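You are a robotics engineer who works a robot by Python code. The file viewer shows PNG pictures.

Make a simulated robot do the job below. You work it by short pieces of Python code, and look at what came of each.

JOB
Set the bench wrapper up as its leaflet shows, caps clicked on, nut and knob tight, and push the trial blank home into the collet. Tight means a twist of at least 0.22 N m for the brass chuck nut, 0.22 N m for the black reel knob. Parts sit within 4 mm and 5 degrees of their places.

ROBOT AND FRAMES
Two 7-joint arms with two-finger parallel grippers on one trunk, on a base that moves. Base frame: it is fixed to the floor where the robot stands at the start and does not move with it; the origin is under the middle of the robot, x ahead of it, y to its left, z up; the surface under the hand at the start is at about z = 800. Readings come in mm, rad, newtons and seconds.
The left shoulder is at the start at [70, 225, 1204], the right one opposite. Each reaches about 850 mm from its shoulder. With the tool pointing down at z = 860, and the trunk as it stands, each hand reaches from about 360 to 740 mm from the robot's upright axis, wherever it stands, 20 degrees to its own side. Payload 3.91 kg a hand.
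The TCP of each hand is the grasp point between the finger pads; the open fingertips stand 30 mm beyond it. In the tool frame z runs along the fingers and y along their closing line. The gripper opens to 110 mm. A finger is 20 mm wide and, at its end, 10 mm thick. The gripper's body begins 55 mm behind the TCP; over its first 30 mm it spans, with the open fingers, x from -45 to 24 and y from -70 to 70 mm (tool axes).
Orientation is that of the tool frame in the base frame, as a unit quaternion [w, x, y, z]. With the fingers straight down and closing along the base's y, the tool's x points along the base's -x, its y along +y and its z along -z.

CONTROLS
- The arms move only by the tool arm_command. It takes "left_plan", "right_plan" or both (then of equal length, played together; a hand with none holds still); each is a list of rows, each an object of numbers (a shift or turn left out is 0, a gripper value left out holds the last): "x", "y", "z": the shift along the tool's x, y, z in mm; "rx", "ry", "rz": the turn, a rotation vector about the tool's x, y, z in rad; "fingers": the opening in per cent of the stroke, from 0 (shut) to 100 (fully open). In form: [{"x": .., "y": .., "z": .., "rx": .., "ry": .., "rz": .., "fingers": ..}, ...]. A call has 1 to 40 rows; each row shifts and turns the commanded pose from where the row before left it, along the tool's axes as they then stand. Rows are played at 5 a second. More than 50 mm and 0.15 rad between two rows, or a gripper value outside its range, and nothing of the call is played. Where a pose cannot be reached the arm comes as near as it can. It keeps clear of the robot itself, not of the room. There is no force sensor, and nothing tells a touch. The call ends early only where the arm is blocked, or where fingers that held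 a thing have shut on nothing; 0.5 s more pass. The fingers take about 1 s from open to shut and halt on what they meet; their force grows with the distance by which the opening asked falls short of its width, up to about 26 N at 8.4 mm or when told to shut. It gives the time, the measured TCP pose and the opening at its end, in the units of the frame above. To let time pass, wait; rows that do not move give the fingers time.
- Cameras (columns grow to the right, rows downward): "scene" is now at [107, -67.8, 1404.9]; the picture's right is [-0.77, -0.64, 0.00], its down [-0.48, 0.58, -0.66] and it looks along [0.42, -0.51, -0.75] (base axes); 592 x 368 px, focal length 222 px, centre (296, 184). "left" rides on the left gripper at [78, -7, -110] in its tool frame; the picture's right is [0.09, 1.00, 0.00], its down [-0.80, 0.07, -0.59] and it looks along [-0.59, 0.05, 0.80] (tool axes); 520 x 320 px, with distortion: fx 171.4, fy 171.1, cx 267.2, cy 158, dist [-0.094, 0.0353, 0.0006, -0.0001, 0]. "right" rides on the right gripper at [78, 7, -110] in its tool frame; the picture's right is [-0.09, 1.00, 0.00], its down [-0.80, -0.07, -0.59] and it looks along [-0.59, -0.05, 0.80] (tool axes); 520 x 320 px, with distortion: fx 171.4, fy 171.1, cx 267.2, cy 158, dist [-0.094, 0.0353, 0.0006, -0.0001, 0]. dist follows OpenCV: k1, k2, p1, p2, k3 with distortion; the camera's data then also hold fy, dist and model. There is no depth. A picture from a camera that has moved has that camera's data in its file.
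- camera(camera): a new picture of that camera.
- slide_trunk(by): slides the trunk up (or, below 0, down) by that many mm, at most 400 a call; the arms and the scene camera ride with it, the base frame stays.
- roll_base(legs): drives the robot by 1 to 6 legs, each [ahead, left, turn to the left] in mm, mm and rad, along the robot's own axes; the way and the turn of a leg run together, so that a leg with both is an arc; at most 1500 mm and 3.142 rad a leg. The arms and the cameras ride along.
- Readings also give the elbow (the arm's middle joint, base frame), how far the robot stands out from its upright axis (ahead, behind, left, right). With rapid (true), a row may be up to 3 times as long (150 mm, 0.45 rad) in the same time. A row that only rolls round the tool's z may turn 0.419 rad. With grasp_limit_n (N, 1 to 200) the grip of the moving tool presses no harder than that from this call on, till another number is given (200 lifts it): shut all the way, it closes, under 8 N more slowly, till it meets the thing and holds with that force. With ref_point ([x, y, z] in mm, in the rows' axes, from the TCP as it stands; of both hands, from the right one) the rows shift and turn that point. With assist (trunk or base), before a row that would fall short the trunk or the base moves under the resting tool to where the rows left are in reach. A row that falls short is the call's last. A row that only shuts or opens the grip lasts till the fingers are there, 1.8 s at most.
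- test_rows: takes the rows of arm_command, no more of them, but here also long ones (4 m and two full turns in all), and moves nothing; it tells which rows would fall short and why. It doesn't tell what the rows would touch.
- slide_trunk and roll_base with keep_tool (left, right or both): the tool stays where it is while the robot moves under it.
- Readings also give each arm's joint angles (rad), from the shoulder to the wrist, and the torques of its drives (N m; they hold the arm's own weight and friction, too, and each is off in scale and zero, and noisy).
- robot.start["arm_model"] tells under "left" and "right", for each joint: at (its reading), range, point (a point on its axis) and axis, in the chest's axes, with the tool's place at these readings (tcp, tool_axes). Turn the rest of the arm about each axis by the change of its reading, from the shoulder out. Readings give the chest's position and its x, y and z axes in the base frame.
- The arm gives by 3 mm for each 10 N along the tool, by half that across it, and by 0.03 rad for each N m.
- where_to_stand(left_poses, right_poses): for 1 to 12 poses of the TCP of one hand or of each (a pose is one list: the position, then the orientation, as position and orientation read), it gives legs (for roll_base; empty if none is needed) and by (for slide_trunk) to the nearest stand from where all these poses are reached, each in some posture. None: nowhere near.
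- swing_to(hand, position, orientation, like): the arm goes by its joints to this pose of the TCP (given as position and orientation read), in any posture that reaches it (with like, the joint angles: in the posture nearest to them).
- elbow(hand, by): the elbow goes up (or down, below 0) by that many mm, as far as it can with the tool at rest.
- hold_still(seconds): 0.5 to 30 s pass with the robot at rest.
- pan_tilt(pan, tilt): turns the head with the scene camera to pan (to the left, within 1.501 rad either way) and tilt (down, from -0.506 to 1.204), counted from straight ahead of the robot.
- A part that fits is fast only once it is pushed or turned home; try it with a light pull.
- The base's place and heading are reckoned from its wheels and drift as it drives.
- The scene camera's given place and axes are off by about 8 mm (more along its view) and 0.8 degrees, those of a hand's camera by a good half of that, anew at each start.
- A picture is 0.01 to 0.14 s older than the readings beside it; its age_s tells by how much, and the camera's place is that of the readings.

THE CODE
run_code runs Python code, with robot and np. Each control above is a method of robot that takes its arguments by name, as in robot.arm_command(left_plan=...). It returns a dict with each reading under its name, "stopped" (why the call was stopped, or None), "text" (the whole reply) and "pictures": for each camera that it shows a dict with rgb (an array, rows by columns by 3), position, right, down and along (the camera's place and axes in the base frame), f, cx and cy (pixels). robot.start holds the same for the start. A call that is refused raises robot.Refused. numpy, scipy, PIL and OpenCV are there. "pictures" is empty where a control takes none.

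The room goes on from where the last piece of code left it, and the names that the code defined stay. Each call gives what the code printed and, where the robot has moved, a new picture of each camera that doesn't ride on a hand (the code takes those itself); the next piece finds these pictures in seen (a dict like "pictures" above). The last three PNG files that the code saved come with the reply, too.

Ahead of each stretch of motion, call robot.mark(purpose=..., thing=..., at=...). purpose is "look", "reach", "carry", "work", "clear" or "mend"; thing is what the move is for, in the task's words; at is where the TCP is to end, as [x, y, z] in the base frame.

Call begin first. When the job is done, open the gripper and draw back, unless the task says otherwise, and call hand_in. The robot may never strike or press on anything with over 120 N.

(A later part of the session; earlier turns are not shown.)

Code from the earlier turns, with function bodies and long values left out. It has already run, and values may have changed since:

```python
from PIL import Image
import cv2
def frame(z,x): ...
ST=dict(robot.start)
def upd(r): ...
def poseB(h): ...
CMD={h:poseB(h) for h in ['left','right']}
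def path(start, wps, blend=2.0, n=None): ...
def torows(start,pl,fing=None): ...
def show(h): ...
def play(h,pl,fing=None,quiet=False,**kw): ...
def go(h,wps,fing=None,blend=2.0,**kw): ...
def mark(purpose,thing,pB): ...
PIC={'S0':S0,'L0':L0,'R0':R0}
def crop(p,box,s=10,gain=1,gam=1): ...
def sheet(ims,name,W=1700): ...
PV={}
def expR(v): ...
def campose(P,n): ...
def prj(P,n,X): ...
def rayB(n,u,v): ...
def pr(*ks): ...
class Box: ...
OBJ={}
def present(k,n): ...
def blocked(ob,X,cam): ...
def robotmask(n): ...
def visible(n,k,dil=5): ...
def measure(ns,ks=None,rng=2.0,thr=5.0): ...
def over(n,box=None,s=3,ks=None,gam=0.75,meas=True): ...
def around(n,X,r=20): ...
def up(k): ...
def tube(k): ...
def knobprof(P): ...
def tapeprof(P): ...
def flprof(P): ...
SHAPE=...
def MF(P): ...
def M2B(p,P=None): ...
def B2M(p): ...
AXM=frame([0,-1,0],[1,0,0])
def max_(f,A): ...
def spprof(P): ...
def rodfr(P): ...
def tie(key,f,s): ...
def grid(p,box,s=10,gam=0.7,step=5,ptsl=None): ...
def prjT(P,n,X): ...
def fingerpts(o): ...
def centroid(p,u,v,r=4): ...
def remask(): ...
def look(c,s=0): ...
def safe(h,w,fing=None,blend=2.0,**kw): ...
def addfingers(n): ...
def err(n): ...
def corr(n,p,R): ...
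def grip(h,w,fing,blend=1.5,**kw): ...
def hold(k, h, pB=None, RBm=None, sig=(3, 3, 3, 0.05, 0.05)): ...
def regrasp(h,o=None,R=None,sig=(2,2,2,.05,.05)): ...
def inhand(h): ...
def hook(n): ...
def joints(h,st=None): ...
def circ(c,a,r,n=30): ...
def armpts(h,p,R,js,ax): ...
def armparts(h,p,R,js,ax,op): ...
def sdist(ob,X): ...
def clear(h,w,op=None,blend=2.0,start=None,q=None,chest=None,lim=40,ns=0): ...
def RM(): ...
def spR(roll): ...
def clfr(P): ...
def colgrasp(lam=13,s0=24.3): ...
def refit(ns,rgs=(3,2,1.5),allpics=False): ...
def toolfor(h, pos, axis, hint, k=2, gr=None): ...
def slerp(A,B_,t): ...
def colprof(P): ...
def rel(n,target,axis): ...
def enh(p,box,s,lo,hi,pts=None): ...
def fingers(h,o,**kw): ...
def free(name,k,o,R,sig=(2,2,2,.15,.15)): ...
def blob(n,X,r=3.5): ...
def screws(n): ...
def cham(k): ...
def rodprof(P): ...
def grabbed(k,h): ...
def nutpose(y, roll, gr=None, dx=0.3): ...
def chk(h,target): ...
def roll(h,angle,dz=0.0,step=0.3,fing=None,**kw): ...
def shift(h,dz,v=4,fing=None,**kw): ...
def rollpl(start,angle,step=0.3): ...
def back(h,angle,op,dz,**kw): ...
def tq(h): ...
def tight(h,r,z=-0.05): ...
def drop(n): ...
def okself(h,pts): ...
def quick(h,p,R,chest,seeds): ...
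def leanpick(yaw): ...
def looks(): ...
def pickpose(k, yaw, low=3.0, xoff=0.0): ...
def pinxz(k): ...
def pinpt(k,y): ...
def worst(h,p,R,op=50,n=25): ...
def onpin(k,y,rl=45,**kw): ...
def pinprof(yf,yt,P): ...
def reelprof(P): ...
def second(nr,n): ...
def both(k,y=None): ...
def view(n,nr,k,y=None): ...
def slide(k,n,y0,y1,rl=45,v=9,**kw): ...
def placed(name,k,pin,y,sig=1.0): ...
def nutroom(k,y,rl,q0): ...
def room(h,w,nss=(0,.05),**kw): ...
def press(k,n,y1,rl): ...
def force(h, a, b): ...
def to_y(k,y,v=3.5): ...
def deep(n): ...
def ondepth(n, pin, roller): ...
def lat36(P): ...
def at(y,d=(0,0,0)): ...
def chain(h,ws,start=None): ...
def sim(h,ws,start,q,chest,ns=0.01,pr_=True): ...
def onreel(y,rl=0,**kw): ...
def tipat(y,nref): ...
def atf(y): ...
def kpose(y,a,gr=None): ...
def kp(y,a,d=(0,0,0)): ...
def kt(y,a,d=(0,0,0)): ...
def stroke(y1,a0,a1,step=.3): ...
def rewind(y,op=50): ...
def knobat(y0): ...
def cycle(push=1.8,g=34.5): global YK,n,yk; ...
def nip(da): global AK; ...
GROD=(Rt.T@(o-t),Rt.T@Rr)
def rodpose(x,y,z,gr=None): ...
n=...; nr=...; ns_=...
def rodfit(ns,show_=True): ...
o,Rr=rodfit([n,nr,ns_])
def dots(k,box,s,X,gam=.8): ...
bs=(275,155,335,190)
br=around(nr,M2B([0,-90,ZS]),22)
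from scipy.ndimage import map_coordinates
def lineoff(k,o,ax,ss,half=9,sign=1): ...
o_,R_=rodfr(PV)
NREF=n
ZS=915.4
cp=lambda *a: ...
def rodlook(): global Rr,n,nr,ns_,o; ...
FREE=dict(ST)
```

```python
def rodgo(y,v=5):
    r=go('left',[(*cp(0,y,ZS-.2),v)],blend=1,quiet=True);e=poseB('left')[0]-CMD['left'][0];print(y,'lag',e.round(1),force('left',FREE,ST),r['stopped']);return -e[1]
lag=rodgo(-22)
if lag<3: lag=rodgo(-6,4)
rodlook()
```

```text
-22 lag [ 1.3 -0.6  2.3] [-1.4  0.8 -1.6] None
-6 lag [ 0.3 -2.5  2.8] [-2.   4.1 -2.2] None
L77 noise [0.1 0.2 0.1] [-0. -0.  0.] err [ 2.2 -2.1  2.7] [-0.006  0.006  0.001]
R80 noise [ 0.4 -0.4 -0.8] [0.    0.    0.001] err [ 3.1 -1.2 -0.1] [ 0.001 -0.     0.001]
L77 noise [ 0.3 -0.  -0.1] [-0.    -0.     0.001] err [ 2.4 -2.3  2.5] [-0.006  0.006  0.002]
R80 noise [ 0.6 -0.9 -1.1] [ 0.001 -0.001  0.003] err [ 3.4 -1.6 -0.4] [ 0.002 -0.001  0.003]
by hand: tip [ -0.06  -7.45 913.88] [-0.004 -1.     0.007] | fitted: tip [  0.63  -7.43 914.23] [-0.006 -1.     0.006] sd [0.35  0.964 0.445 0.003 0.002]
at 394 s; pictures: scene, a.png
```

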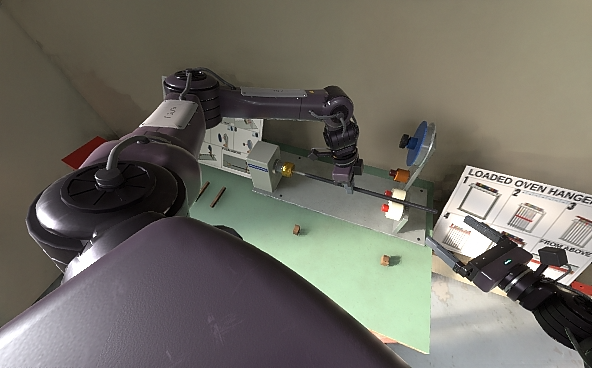

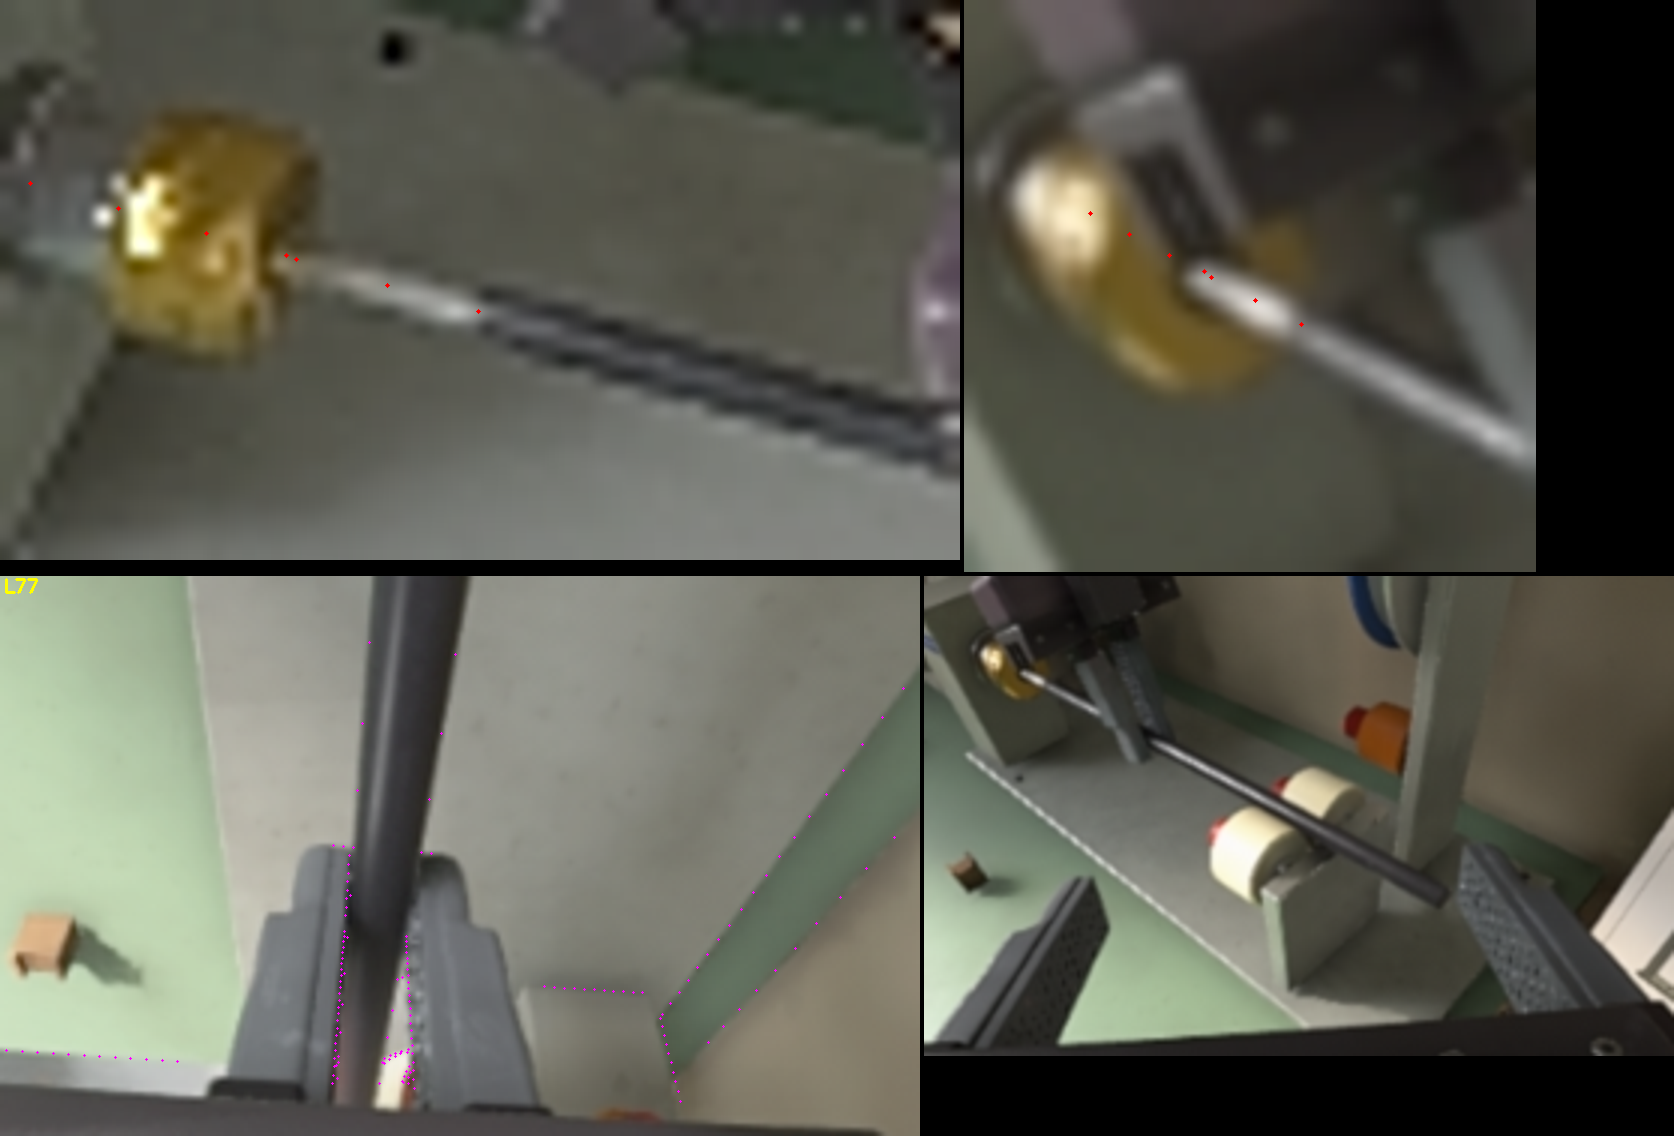

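```python
lag=rodgo(3,3.5)
rodlook()
```

```text
3 lag [  0.2 -11.3   4.2] [-2.3 18.8 -2.1] None
L78 noise [-0.1 -0.   0. ] [ 0. -0. -0.] err [  1.1 -11.1   3.8] [-0.019  0.004 -0.004]
R81 noise [ 0.4 -0.2 -0.4] [ 0.001 -0.001  0.001] err [ 2.6 -3.6 -0.7] [ 0.003 -0.001  0.002]
L78 noise [ 0.2 -0.1 -0.3] [-0. -0.  0.] err [  1.4 -11.2   3.5] [-0.019  0.004 -0.004]
R81 noise [ 0.5 -0.5 -0.5] [ 0.001 -0.001  0.002] err [ 2.7 -4.  -0.8] [ 0.003 -0.001  0.002]
by hand: tip [  0.3   -7.73 911.85] [-0.009 -1.     0.02 ] | fitted: tip [  1.03  -7.34 914.44] [-0.011 -1.     0.011] sd [0.347 0.948 0.439 0.003 0.002]
at 395 s; pictures: scene, a.png
```

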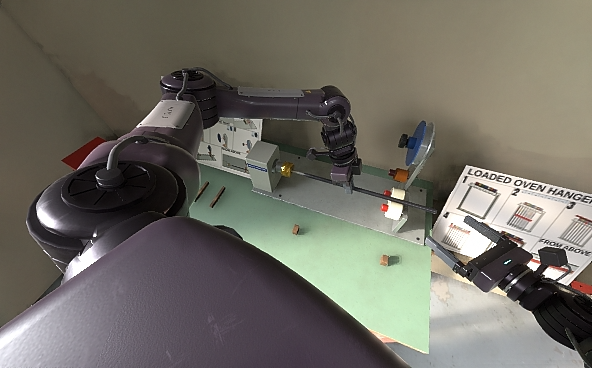

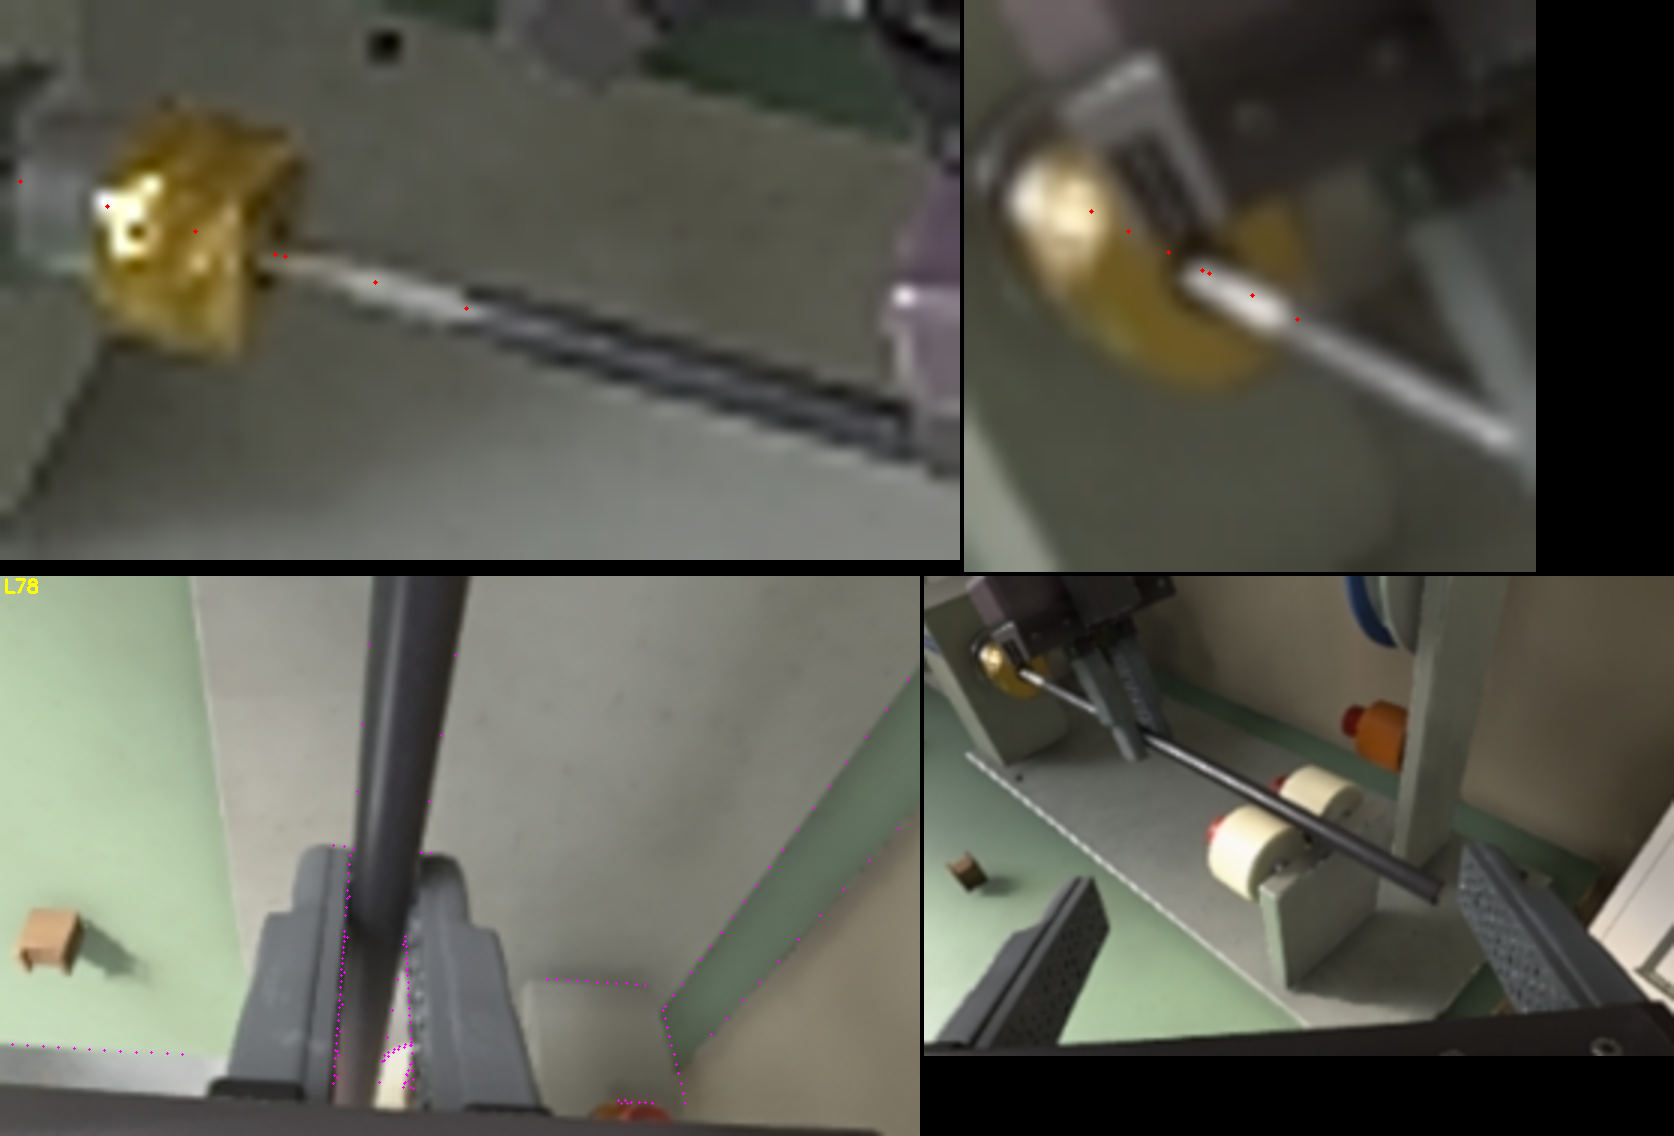

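```python
p,R=cp(0,10,ZS-.2)
r=go('left',[(p+[2.6,0,-2.2],expR([.024,.004,.012])@R,3)],blend=1,quiet=True);print((poseB('left')[0]-CMD['left'][0]).round(1),force('left',FREE,ST),r['stopped'])
rodlook()
```

```text
[ -0.6 -11.6   4.5] [-0.4 22.6 -3.2] None
L79 noise [ 0.1 -0.   0.2] [-0.  0.  0.] err [  0.7 -11.9   4.6] [-0.03  -0.002 -0.008]
R82 noise [ 0.5 -0.3 -0.6] [ 0.001 -0.001  0.001] err [ 2.8 -2.8 -0.5] [ 0.003 -0.001  0.003]
L79 noise [ 0.2 -0.2  0.1] [-0.001 -0.     0.001] err [  0.7 -12.1   4.5] [-0.03  -0.002 -0.008]
R82 noise [ 0.8 -0.6 -0.9] [ 0.001 -0.002  0.002] err [ 3.1 -3.2 -0.7] [ 0.003 -0.001  0.004]
by hand: tip [  0.67  -1.26 913.72] [-0.002 -1.     0.006] | fitted: tip [  1.51  -3.04 914.55] [-0.005 -1.     0.002] sd [0.372 1.024 0.475 0.004 0.003]
at 396 s; pictures: scene, a.png
```

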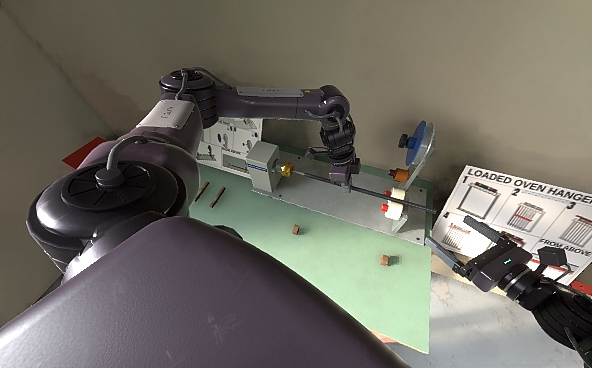

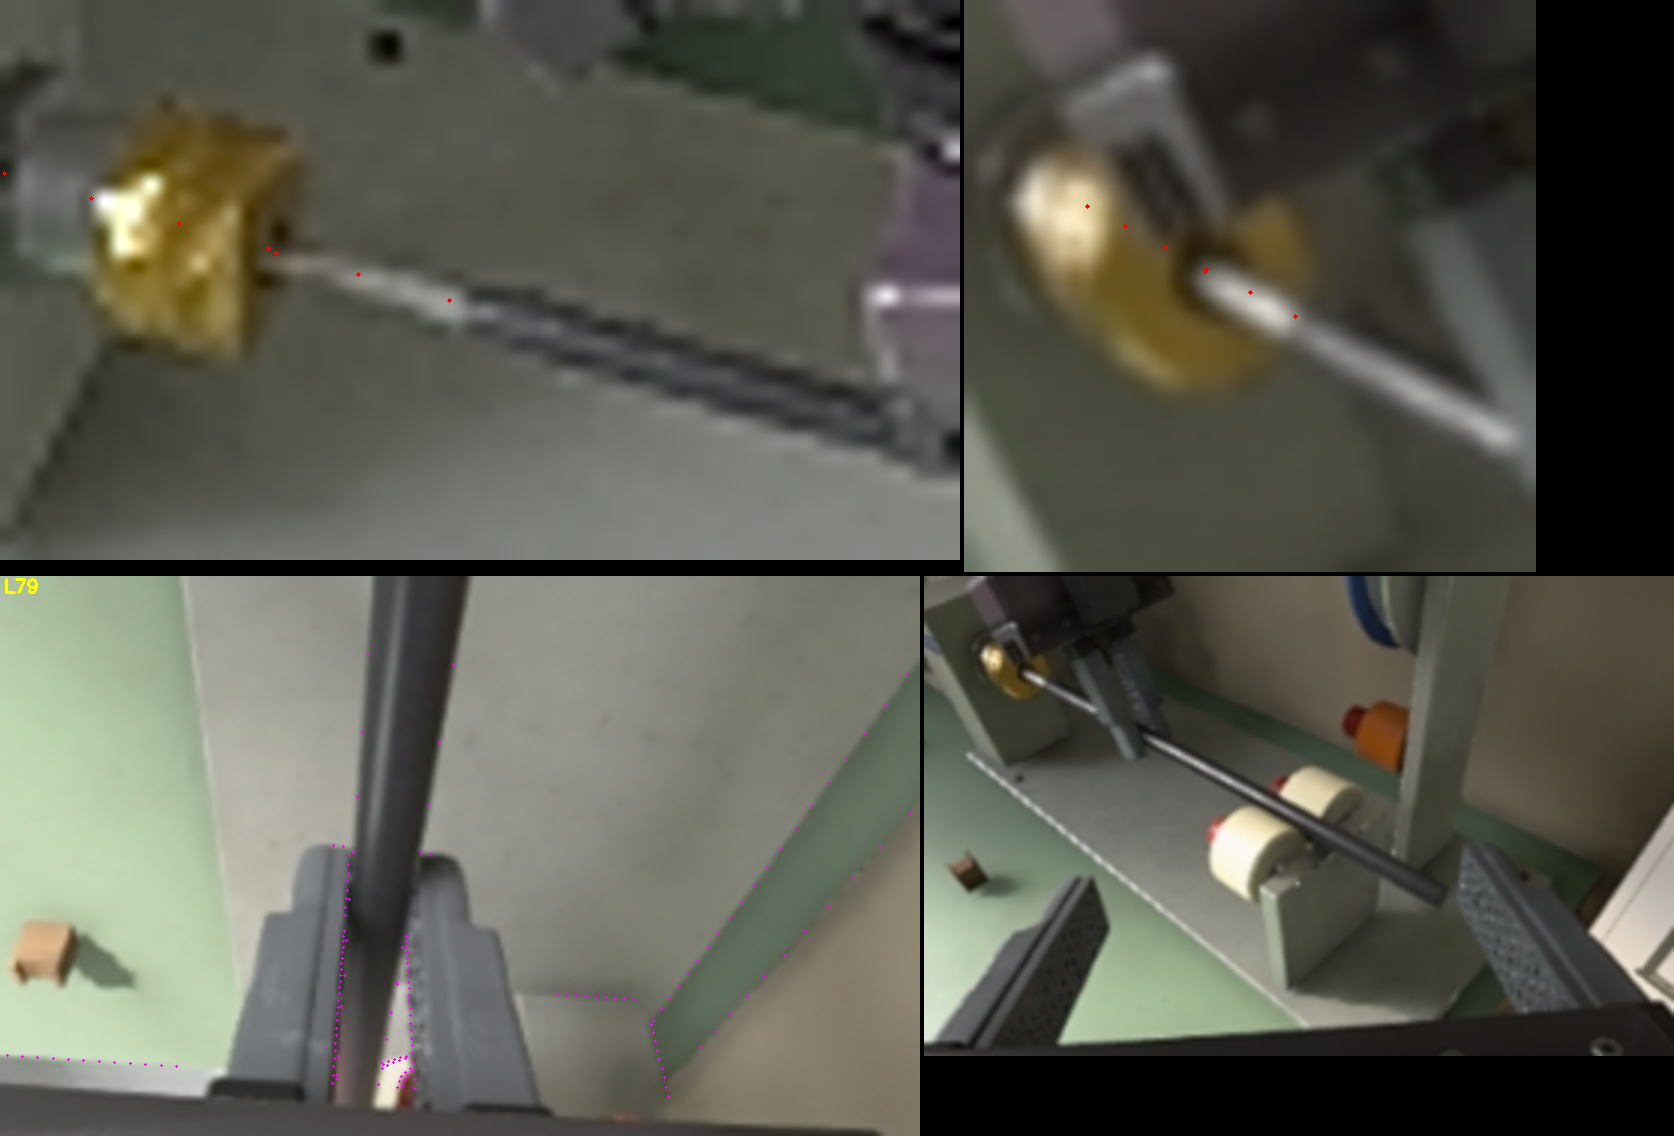

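```python
def endfit(nr,y0=-506.5):
    # position of the blank's rear end along the spindle line, from the right hand's picture
    nm=[k for k in OBJ if k.startswith('rodF') and present(k,nr)][-1];o,R=OBJ[nm].fr(PV);ax=R[:,2];e0=o+ax*(B2M(o)[1]-y0)
    ds=np.linspace(-10,10,81);im=PIC[nr]['rgb'].astype(float).mean(2)
    X=np.array([e0+ax*d+[0,0,z] for z in np.linspace(-3,3,7) for d in ds]);u=prj(PV,nr,X);f=map_coordinates(im,[u[:,1],u[:,0]],order=3).reshape(7,-1).mean(0);g=np.clip(np.gradient(f)-.3*np.gradient(f).max(),0,None)
    return round(y0-(g*ds).sum()/g.sum(),2)
print([endfit(k) for k in('R80','R81','R82')])
sheet([dots(k,around(k,M2B([0,-500,ZS]),22),13,[M2B([0,-506.5,ZS+1])]) for k in('R80','R81','R82')],'a.png',1900)
```

```text
[np.float64(-508.51), np.float64(-506.95), np.float64(-508.2)]
at 396 s; pictures: a.png
```

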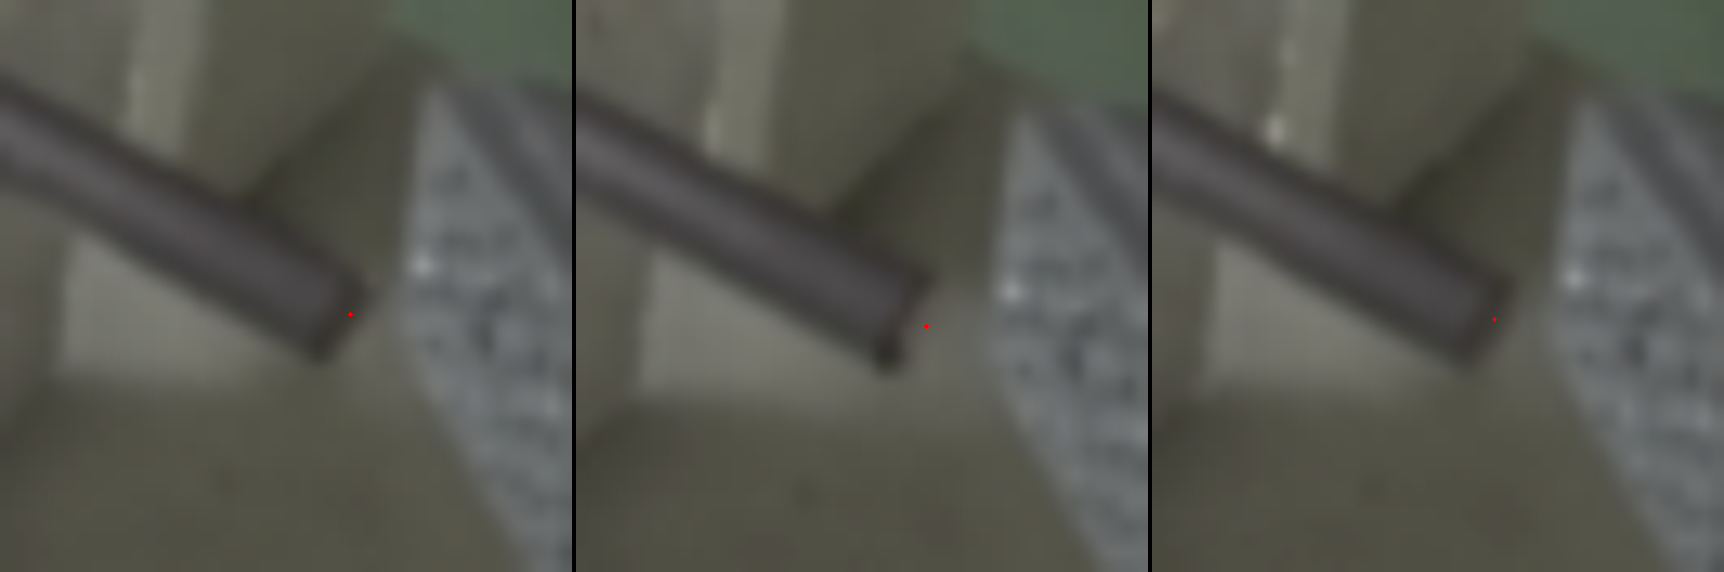

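```python
mark('work','trial blank (light pull to check)',cp(0,-2,ZS)[0])
r=go('left',[(*cp(0,-4.2,ZS-.4),5)],blend=.5,quiet=True);print((poseB('left')[0]-CMD['left'][0]).round(1),force('left',FREE,ST),r['stopped'])
GROD0=GROD;GROD=(GROD0[0]+GROD0[1][:,2]*6.2,GROD0[1]);cp=lambda *a:corr(NREF,*rodpose(*a,gr=GROD0))
rodlook();print(endfit(nr))
```

```text
[1.8 2.6 2.5] [-4.5 -0.8 -2.6] None
L80 noise [ 0.2 -0.2  0.5] [-0. -0.  0.] err [3.4 2.7 2.4] [-0.003  0.003  0.006]
R83 noise [ 0.3 -0.2 -0.4] [ 0.001 -0.001  0.002] err [ 4.1  0.9 -0.5] [ 0.001 -0.     0.003]
L80 noise [ 0.2 -0.4  0.5] [-0.001 -0.     0.   ] err [3.4 2.6 2.4] [-0.004  0.003  0.006]
R83 noise [ 0.4 -0.4 -0.5] [ 0.001 -0.001  0.003] err [ 4.2  0.7 -0.6] [ 0.001 -0.     0.004]
by hand: tip [ -0.01  -6.95 914.09] [ 0.001 -1.     0.004] | fitted: tip [  1.    -6.94 914.67] [-0.004 -1.     0.001] sd [0.354 1.002 0.445 0.004 0.002]
-507.84
at 397 s; pictures: scene, a.png
```

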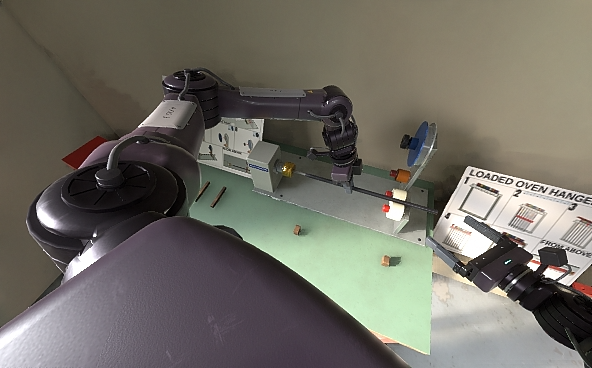

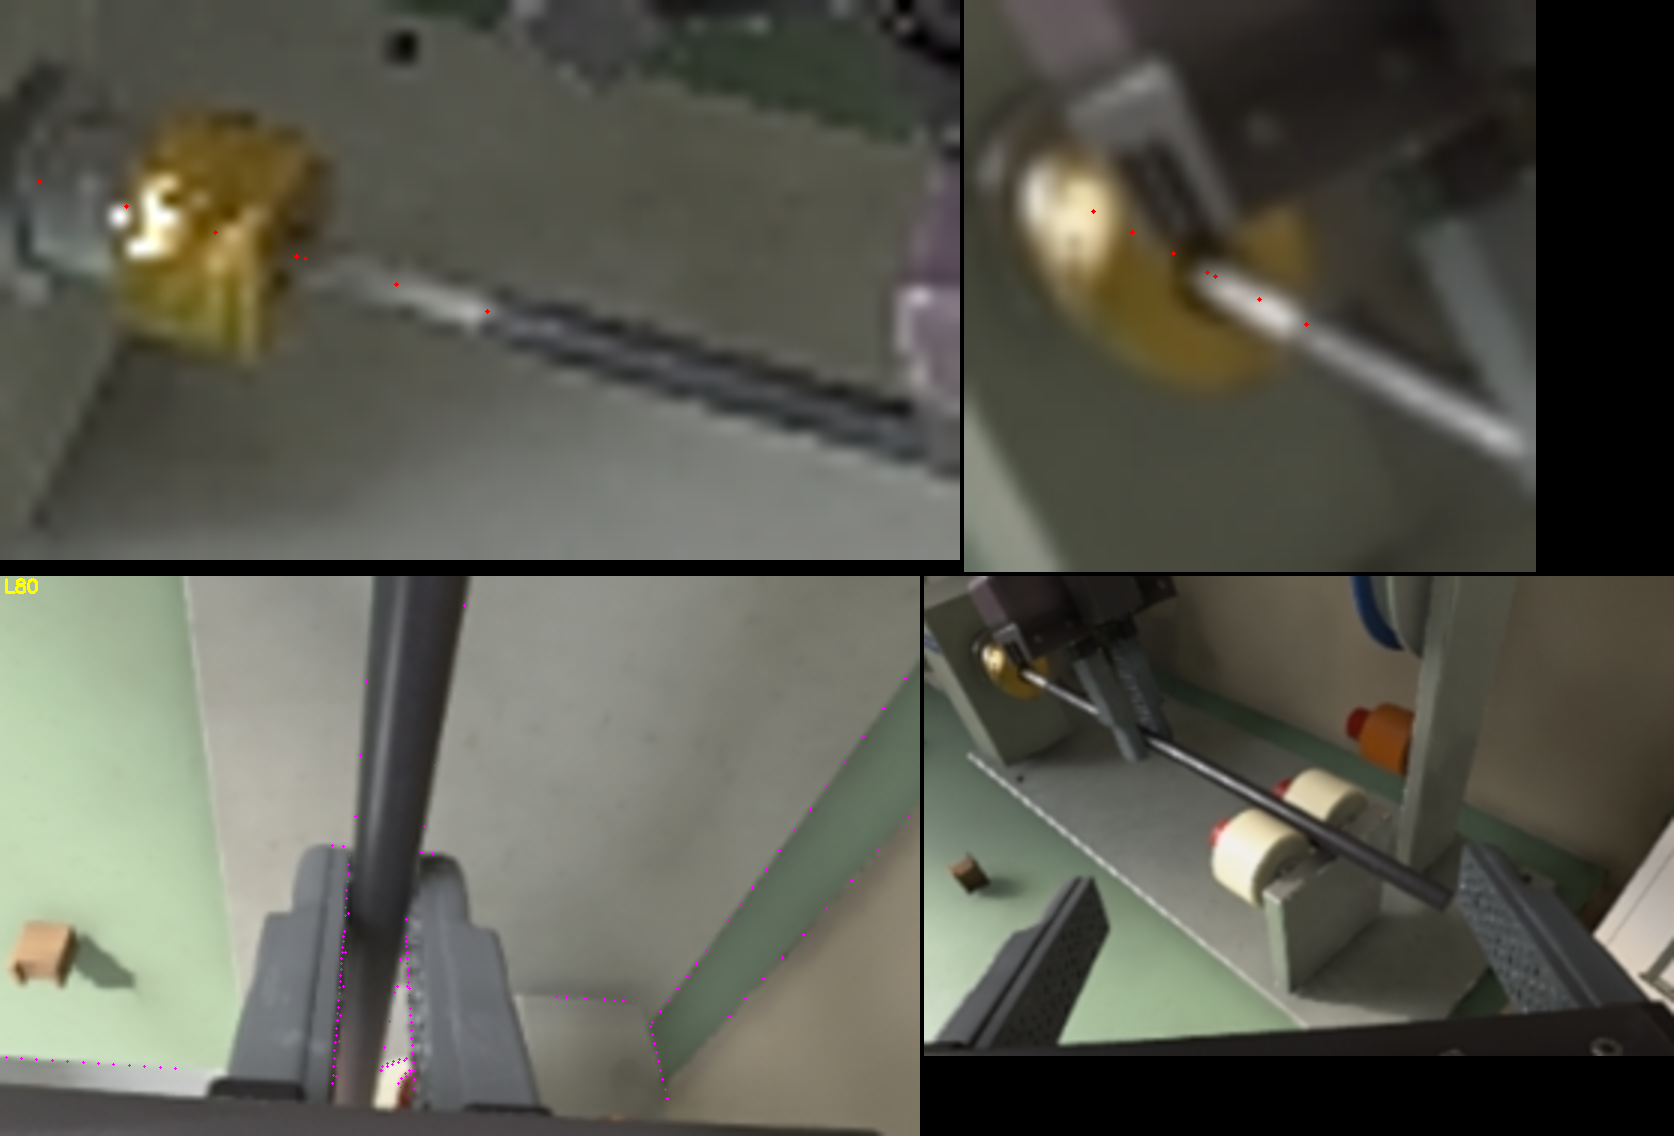

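```python
pn,Rn=cp(0,-.3,ZS-.6)
w=[(pn-Rn[:,2]*45,Rn,18),(pn+[-70,45,110],Rn,35)]
st=CMD['left'];CMD['left']=(pn,Rn);m=room('left',w,nss=(0,.03),op=60);CMD['left']=st
pl=path((pn,Rn),w,2);pR,RR=CMD['right'];plr=path(CMD['right'],[(pR-RR[:,2]*70,RR,14)],2,n=len(pl))
t_=robot.test_rows(left_plan=torows(CMD['left'],pl),right_plan=torows(CMD['right'],plr));print(t_['text'])
if m>20 and 'every row is in reach' in t_['text']:
    mark('clear','trial blank',pl[-1][0])
    play('left',[(pn,Rn),(pn,Rn)],{1:50},quiet=True)
    r=upd(robot.arm_command(left_plan=torows(CMD['left'],pl,{2:110}),right_plan=torows(CMD['right'],plr)));CMD['left']=pl[-1];CMD['right']=plr[-1];show('left');show('right')
    SHAPE['rodP']=SHAPE['rod'];free('rodP','rod',M2B([0,-7.4,ZS]),RM()@AXM,sig=(.5,3,.5,.01,.01))
    n=look('left');screws(n);nr=look('right');screws(nr);ns_=look('scene');refit([n,nr,ns_],(2,1.5))
    o,Rr=OBJ['rodP'].fr(PV);print('blank tip',B2M(o).round(1),'end',B2M(o+Rr[:,2]*499.2).round(1))
    pr('y_cap1P','y_cap2Q','y_cap3P','y_orangeP','y_white1P','y_white2P','y_tapeP','y_flangeP')
    sheet([crop(PIC[n],(0,0,520,215),3,1,.8),crop(PIC[nr],(130,0,430,200),3,1,.8),crop(PIC[ns_],(235,105,455,255),4,1,.8)],'a.png',1900)
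    sheet([over(n,(150,40,480,205),5),over(nr,(150,0,420,170),6)],'b.png',1900)
```

```text
8 rows; end q [ 1.35  1.22 -1.34  2.08 -1.34  0.03  1.24] least margin (np.float64(0.13), 7, 5) 
   {}
8 rows; end q [ 1.45  1.22 -1.46  2.09 -1.3   0.05  1.25] least margin (np.float64(0.16), 7, 5) 
   {}
every row is in reach
left t 400.6 B [ 611.7 -522.  1040.1] err [-1.6  0.8  1.4] rot err [-0.005  0.001  0.004] open 110.1 
  q [1.363, 1.236, -1.353, 2.089, -1.333, 0.044, 1.237] tau [10.65, 1.16, 8.24, -0.89, 0.57, 0.13, 0.12] chest [-47.7, -580.4, 1299.8]
right t 400.6 B [ 516.2 -880.8 1025.2] err [ 1.   0.2 -0.2] rot err [ 0.002 -0.001 -0.002] open 110.0 
  q [1.473, 1.243, -2.117, 1.936, 0.117, 0.429, -2.023] tau [11.52, 1.2, 7.45, 2.73, 1.57, 0.34, -0.11] chest [-47.7, -580.4, 1299.8]
L81 noise [ 0.7 -0.3 -0.1] [-0.    -0.     0.001] err [0.6 0.5 1.8] [-0.004  0.003  0.008]
R84 noise [ 0.  -0.  -0.7] [0.001 0.001 0.002] err [ 4.1 -0.3 -0.3] [0.001 0.001 0.003]
blank tip [  0.1  -7.2 915.6] end [  -0.7 -506.4  914.2]
y_cap1P [   0.14 -380.25    0.34] +- [0.04 0.17 0.06]
y_cap2Q [  -0.22 -380.59    0.02] +- [0.05 0.17 0.06]
y_cap3P [  -0.04 -380.78   -0.  ] +- [0.12 0.17 0.13]
y_orangeP [  -0.26 -417.61   -0.27] +- [0.12 0.17 0.13]
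y_white1P [   0.01 -417.18   -0.06] +- [0.03 0.17 0.05]
y_white2P [  -0.39 -417.45   -0.15] +- [0.04 0.17 0.05]
y_tapeP [  -0.99 -426.79   -0.6 ] +- [0.08 0.21 0.08]
y_flangeP [  -0.82 -408.9    -0.37] +- [0.04 0.19 0.03]
at 401 s; pictures: scene, a.png, b.png
```

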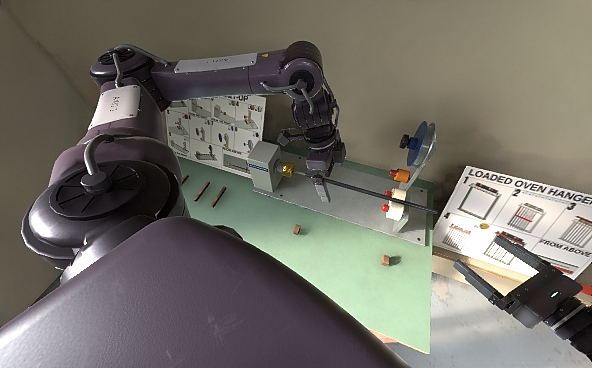

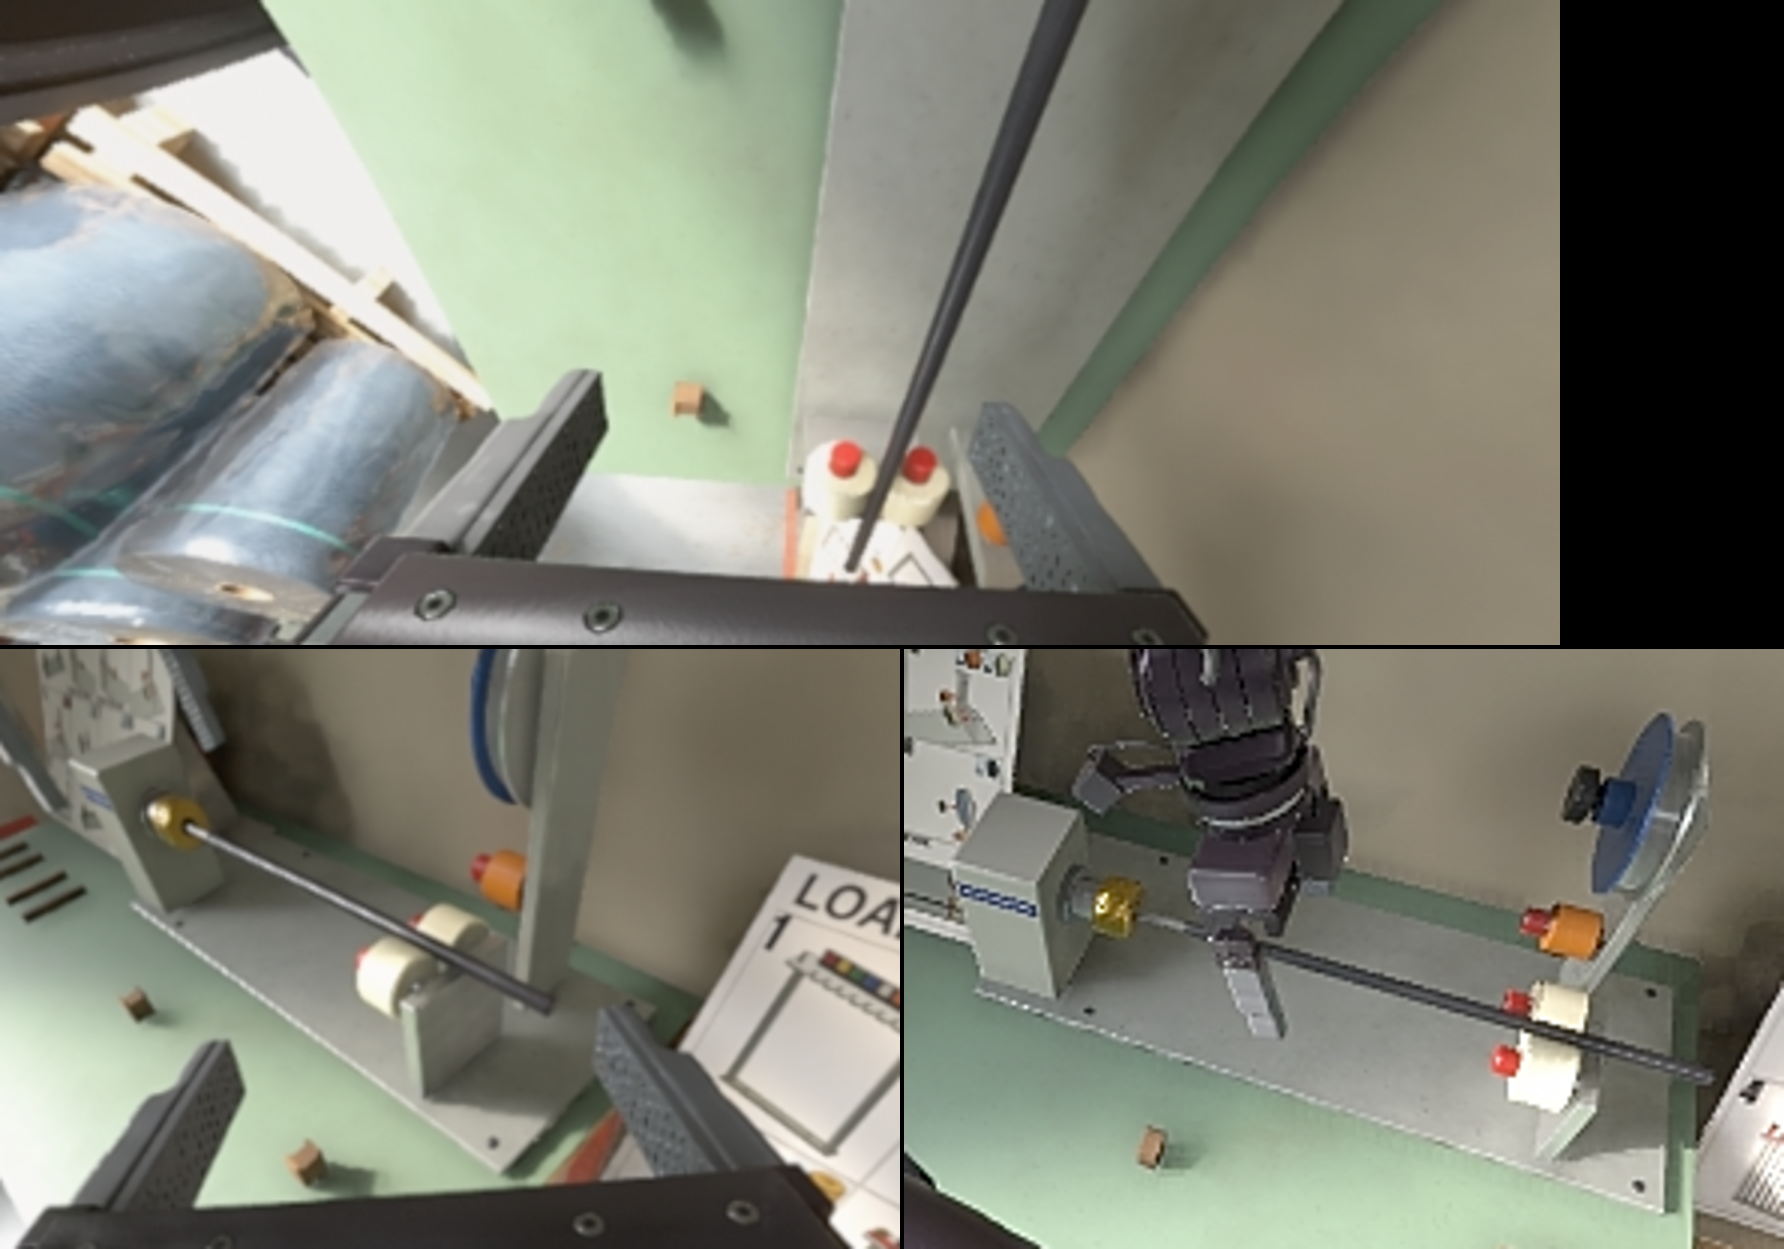

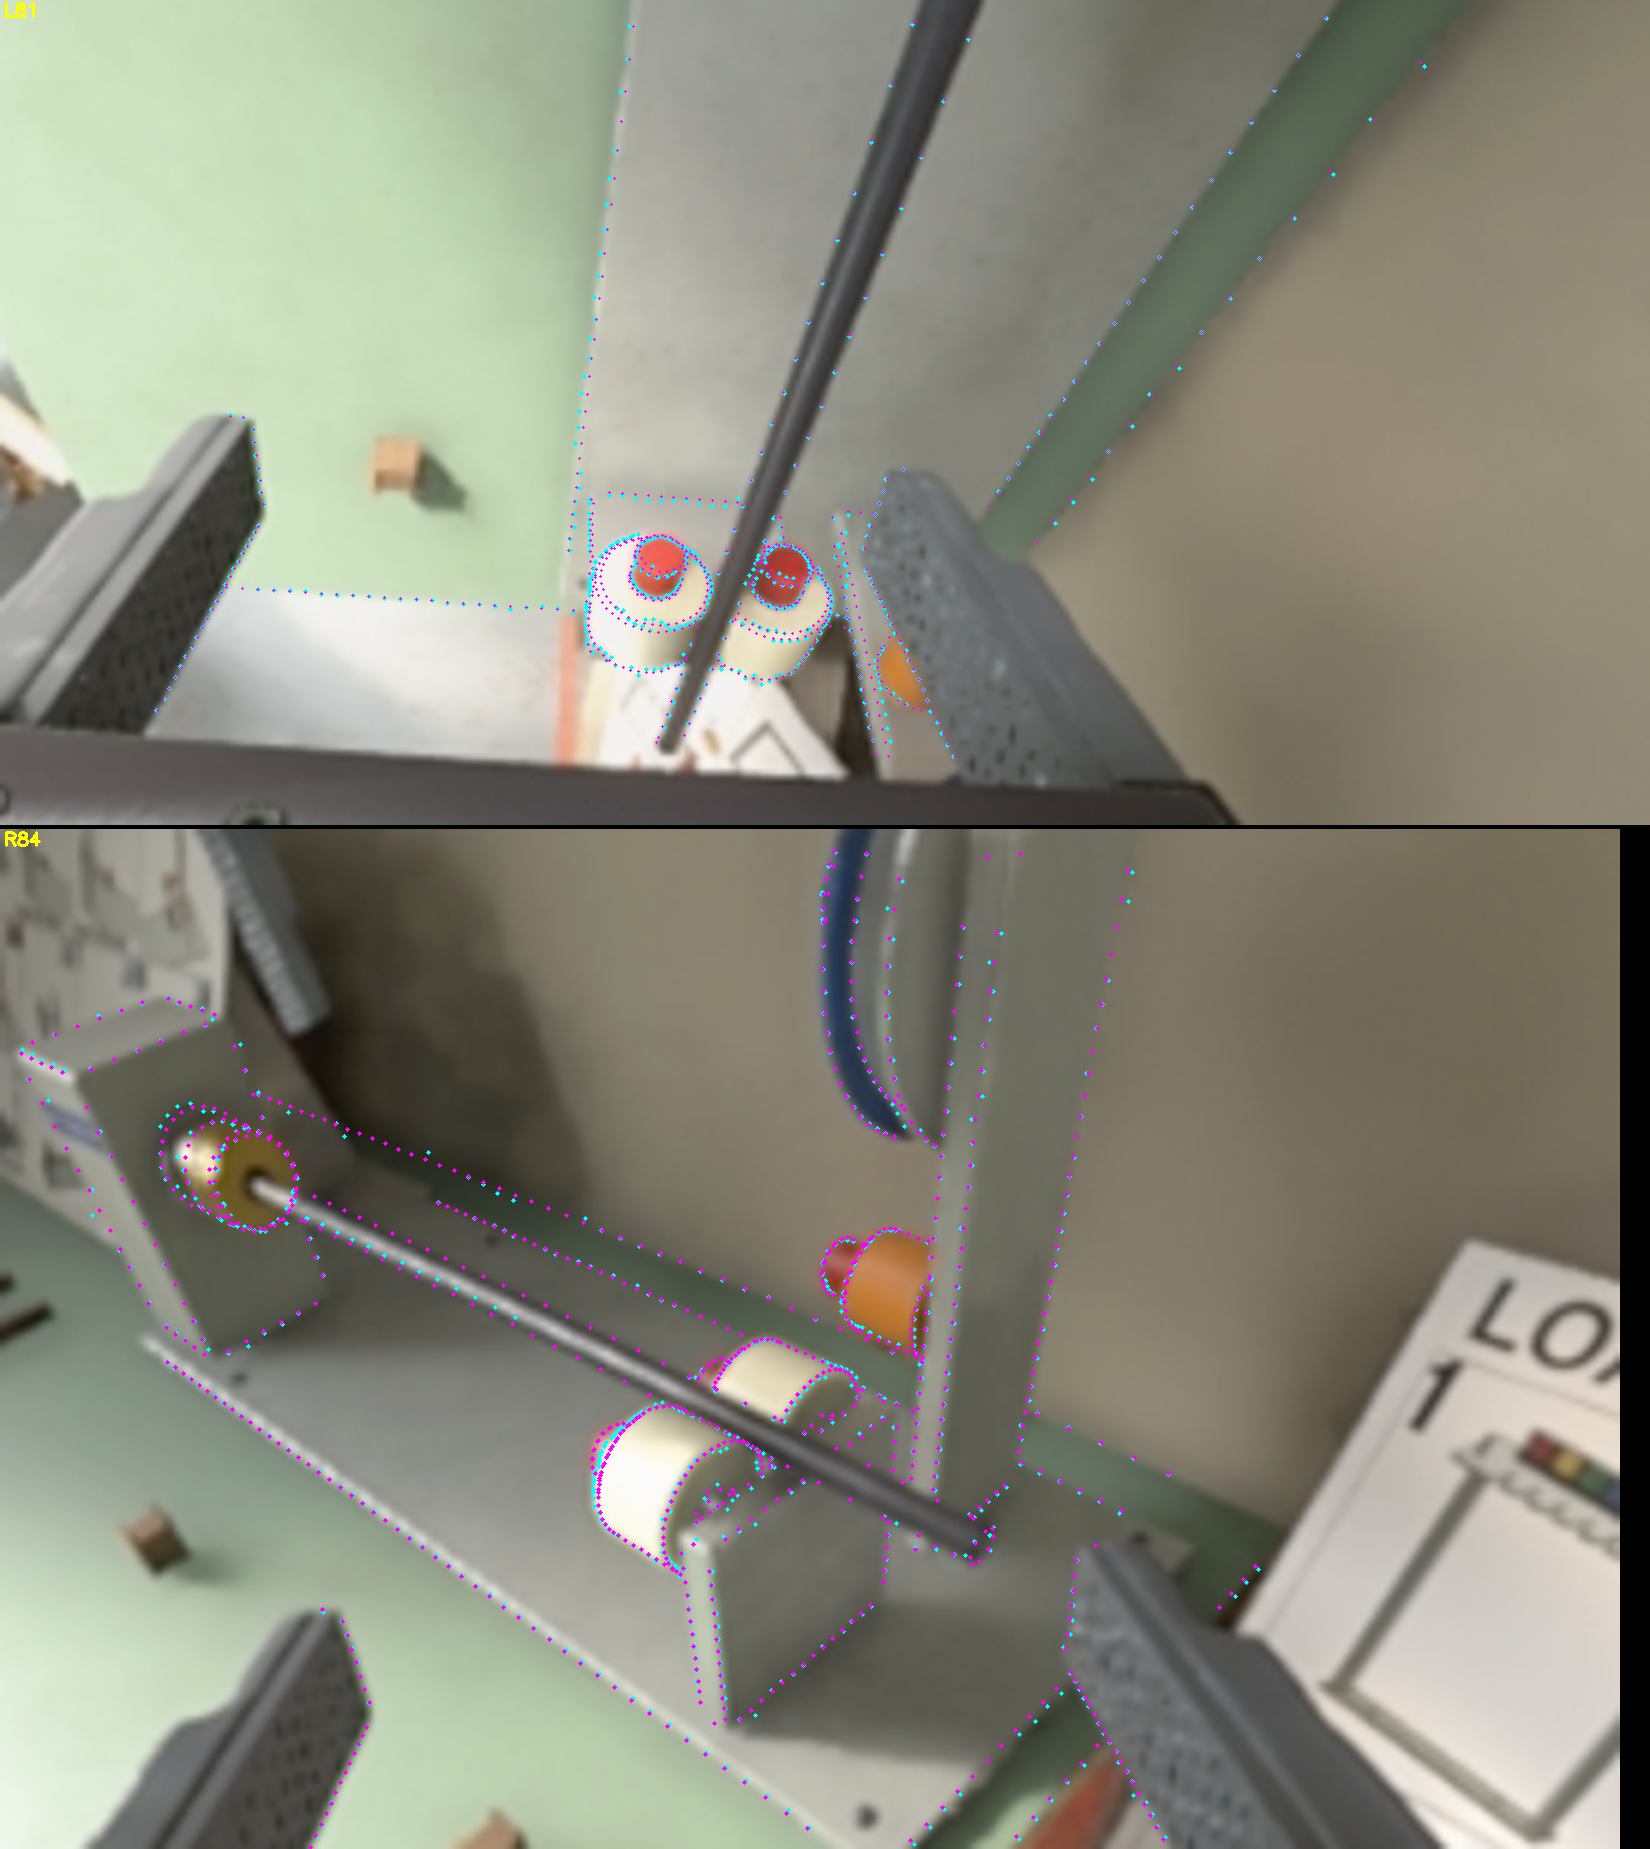

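```python
ob=OBJ['leaflet'];print(ob.fr(PV),ob.bounds() if isinstance(ob,Box) else None)
def rectify(k,c,W=1800,H=700,f=2600):
    p0=campose(PV,k)[0];d=lambda u,v:(lambda r:r[1] if isinstance(r,tuple) else r)(rayB(k,u,v))
    a=d(*c[0]);b_=d(*c[1]);a/=np.linalg.norm(a);b_/=np.linalg.norm(b_);z=a+b_;Rv=frame(z,b_-a)
    uu,vv=np.meshgrid(np.arange(W)-W/2,np.arange(H)-H/2);X=p0+300*(np.c_[uu.ravel()/f,vv.ravel()/f,np.ones(W*H)]@Rv.T);u=prj(PV,k,X).astype(np.float32)
    return cv2.remap(PIC[k]['rgb'],u[:,0].reshape(H,W),u[:,1].reshape(H,W),cv2.INTER_CUBIC)
im=rectify('L40',[(60+50/5-.5,20+602/5-.5),(60+470/5-.5,20+682/5-.5)],f=4300);im=(np.clip(im/255*1.7,0,1)*255).astype(np.uint8);LEAF=im.copy()
for x in range(0,1800,100): cv2.line(im,(x,0),(x,14),(255,255,0),1);cv2.putText(im,str(x),(x+2,28),0,.45,(255,255,0),1)
Image.fromarray(im).save('a.png')
```

```text
(array([681., 174., 806.]), array([[ 0.866,  0.011,  0.5  ],
       [-0.01 ,  1.   , -0.005],
       [-0.5  ,  0.   ,  0.866]])) (array([   0., -422.,    0.]), array([  3.,   0., 302.]))
at 401 s; pictures: a.png
```

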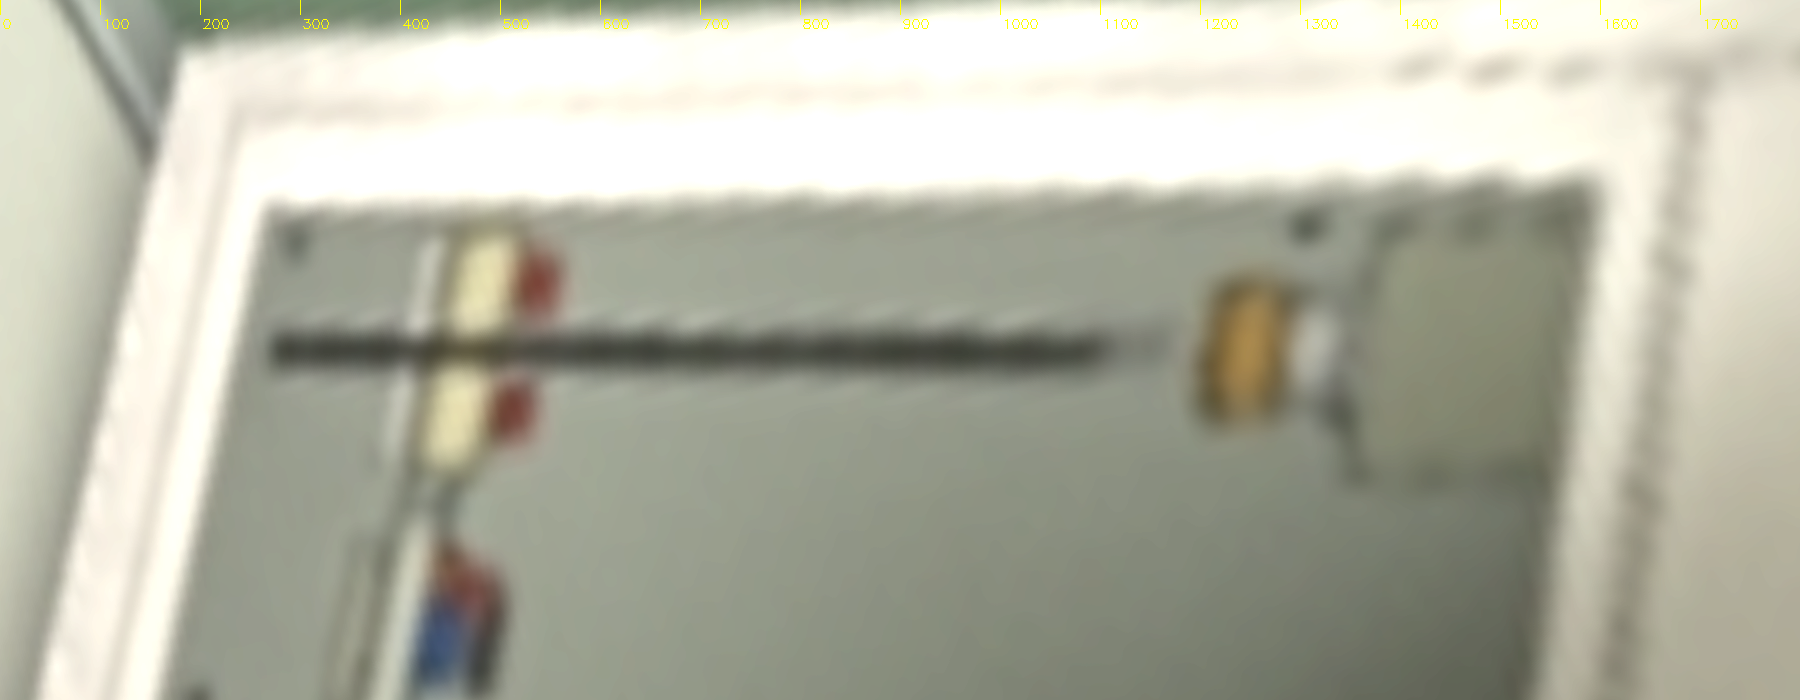

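Request:
hand_in()

```text
Handed in.
```

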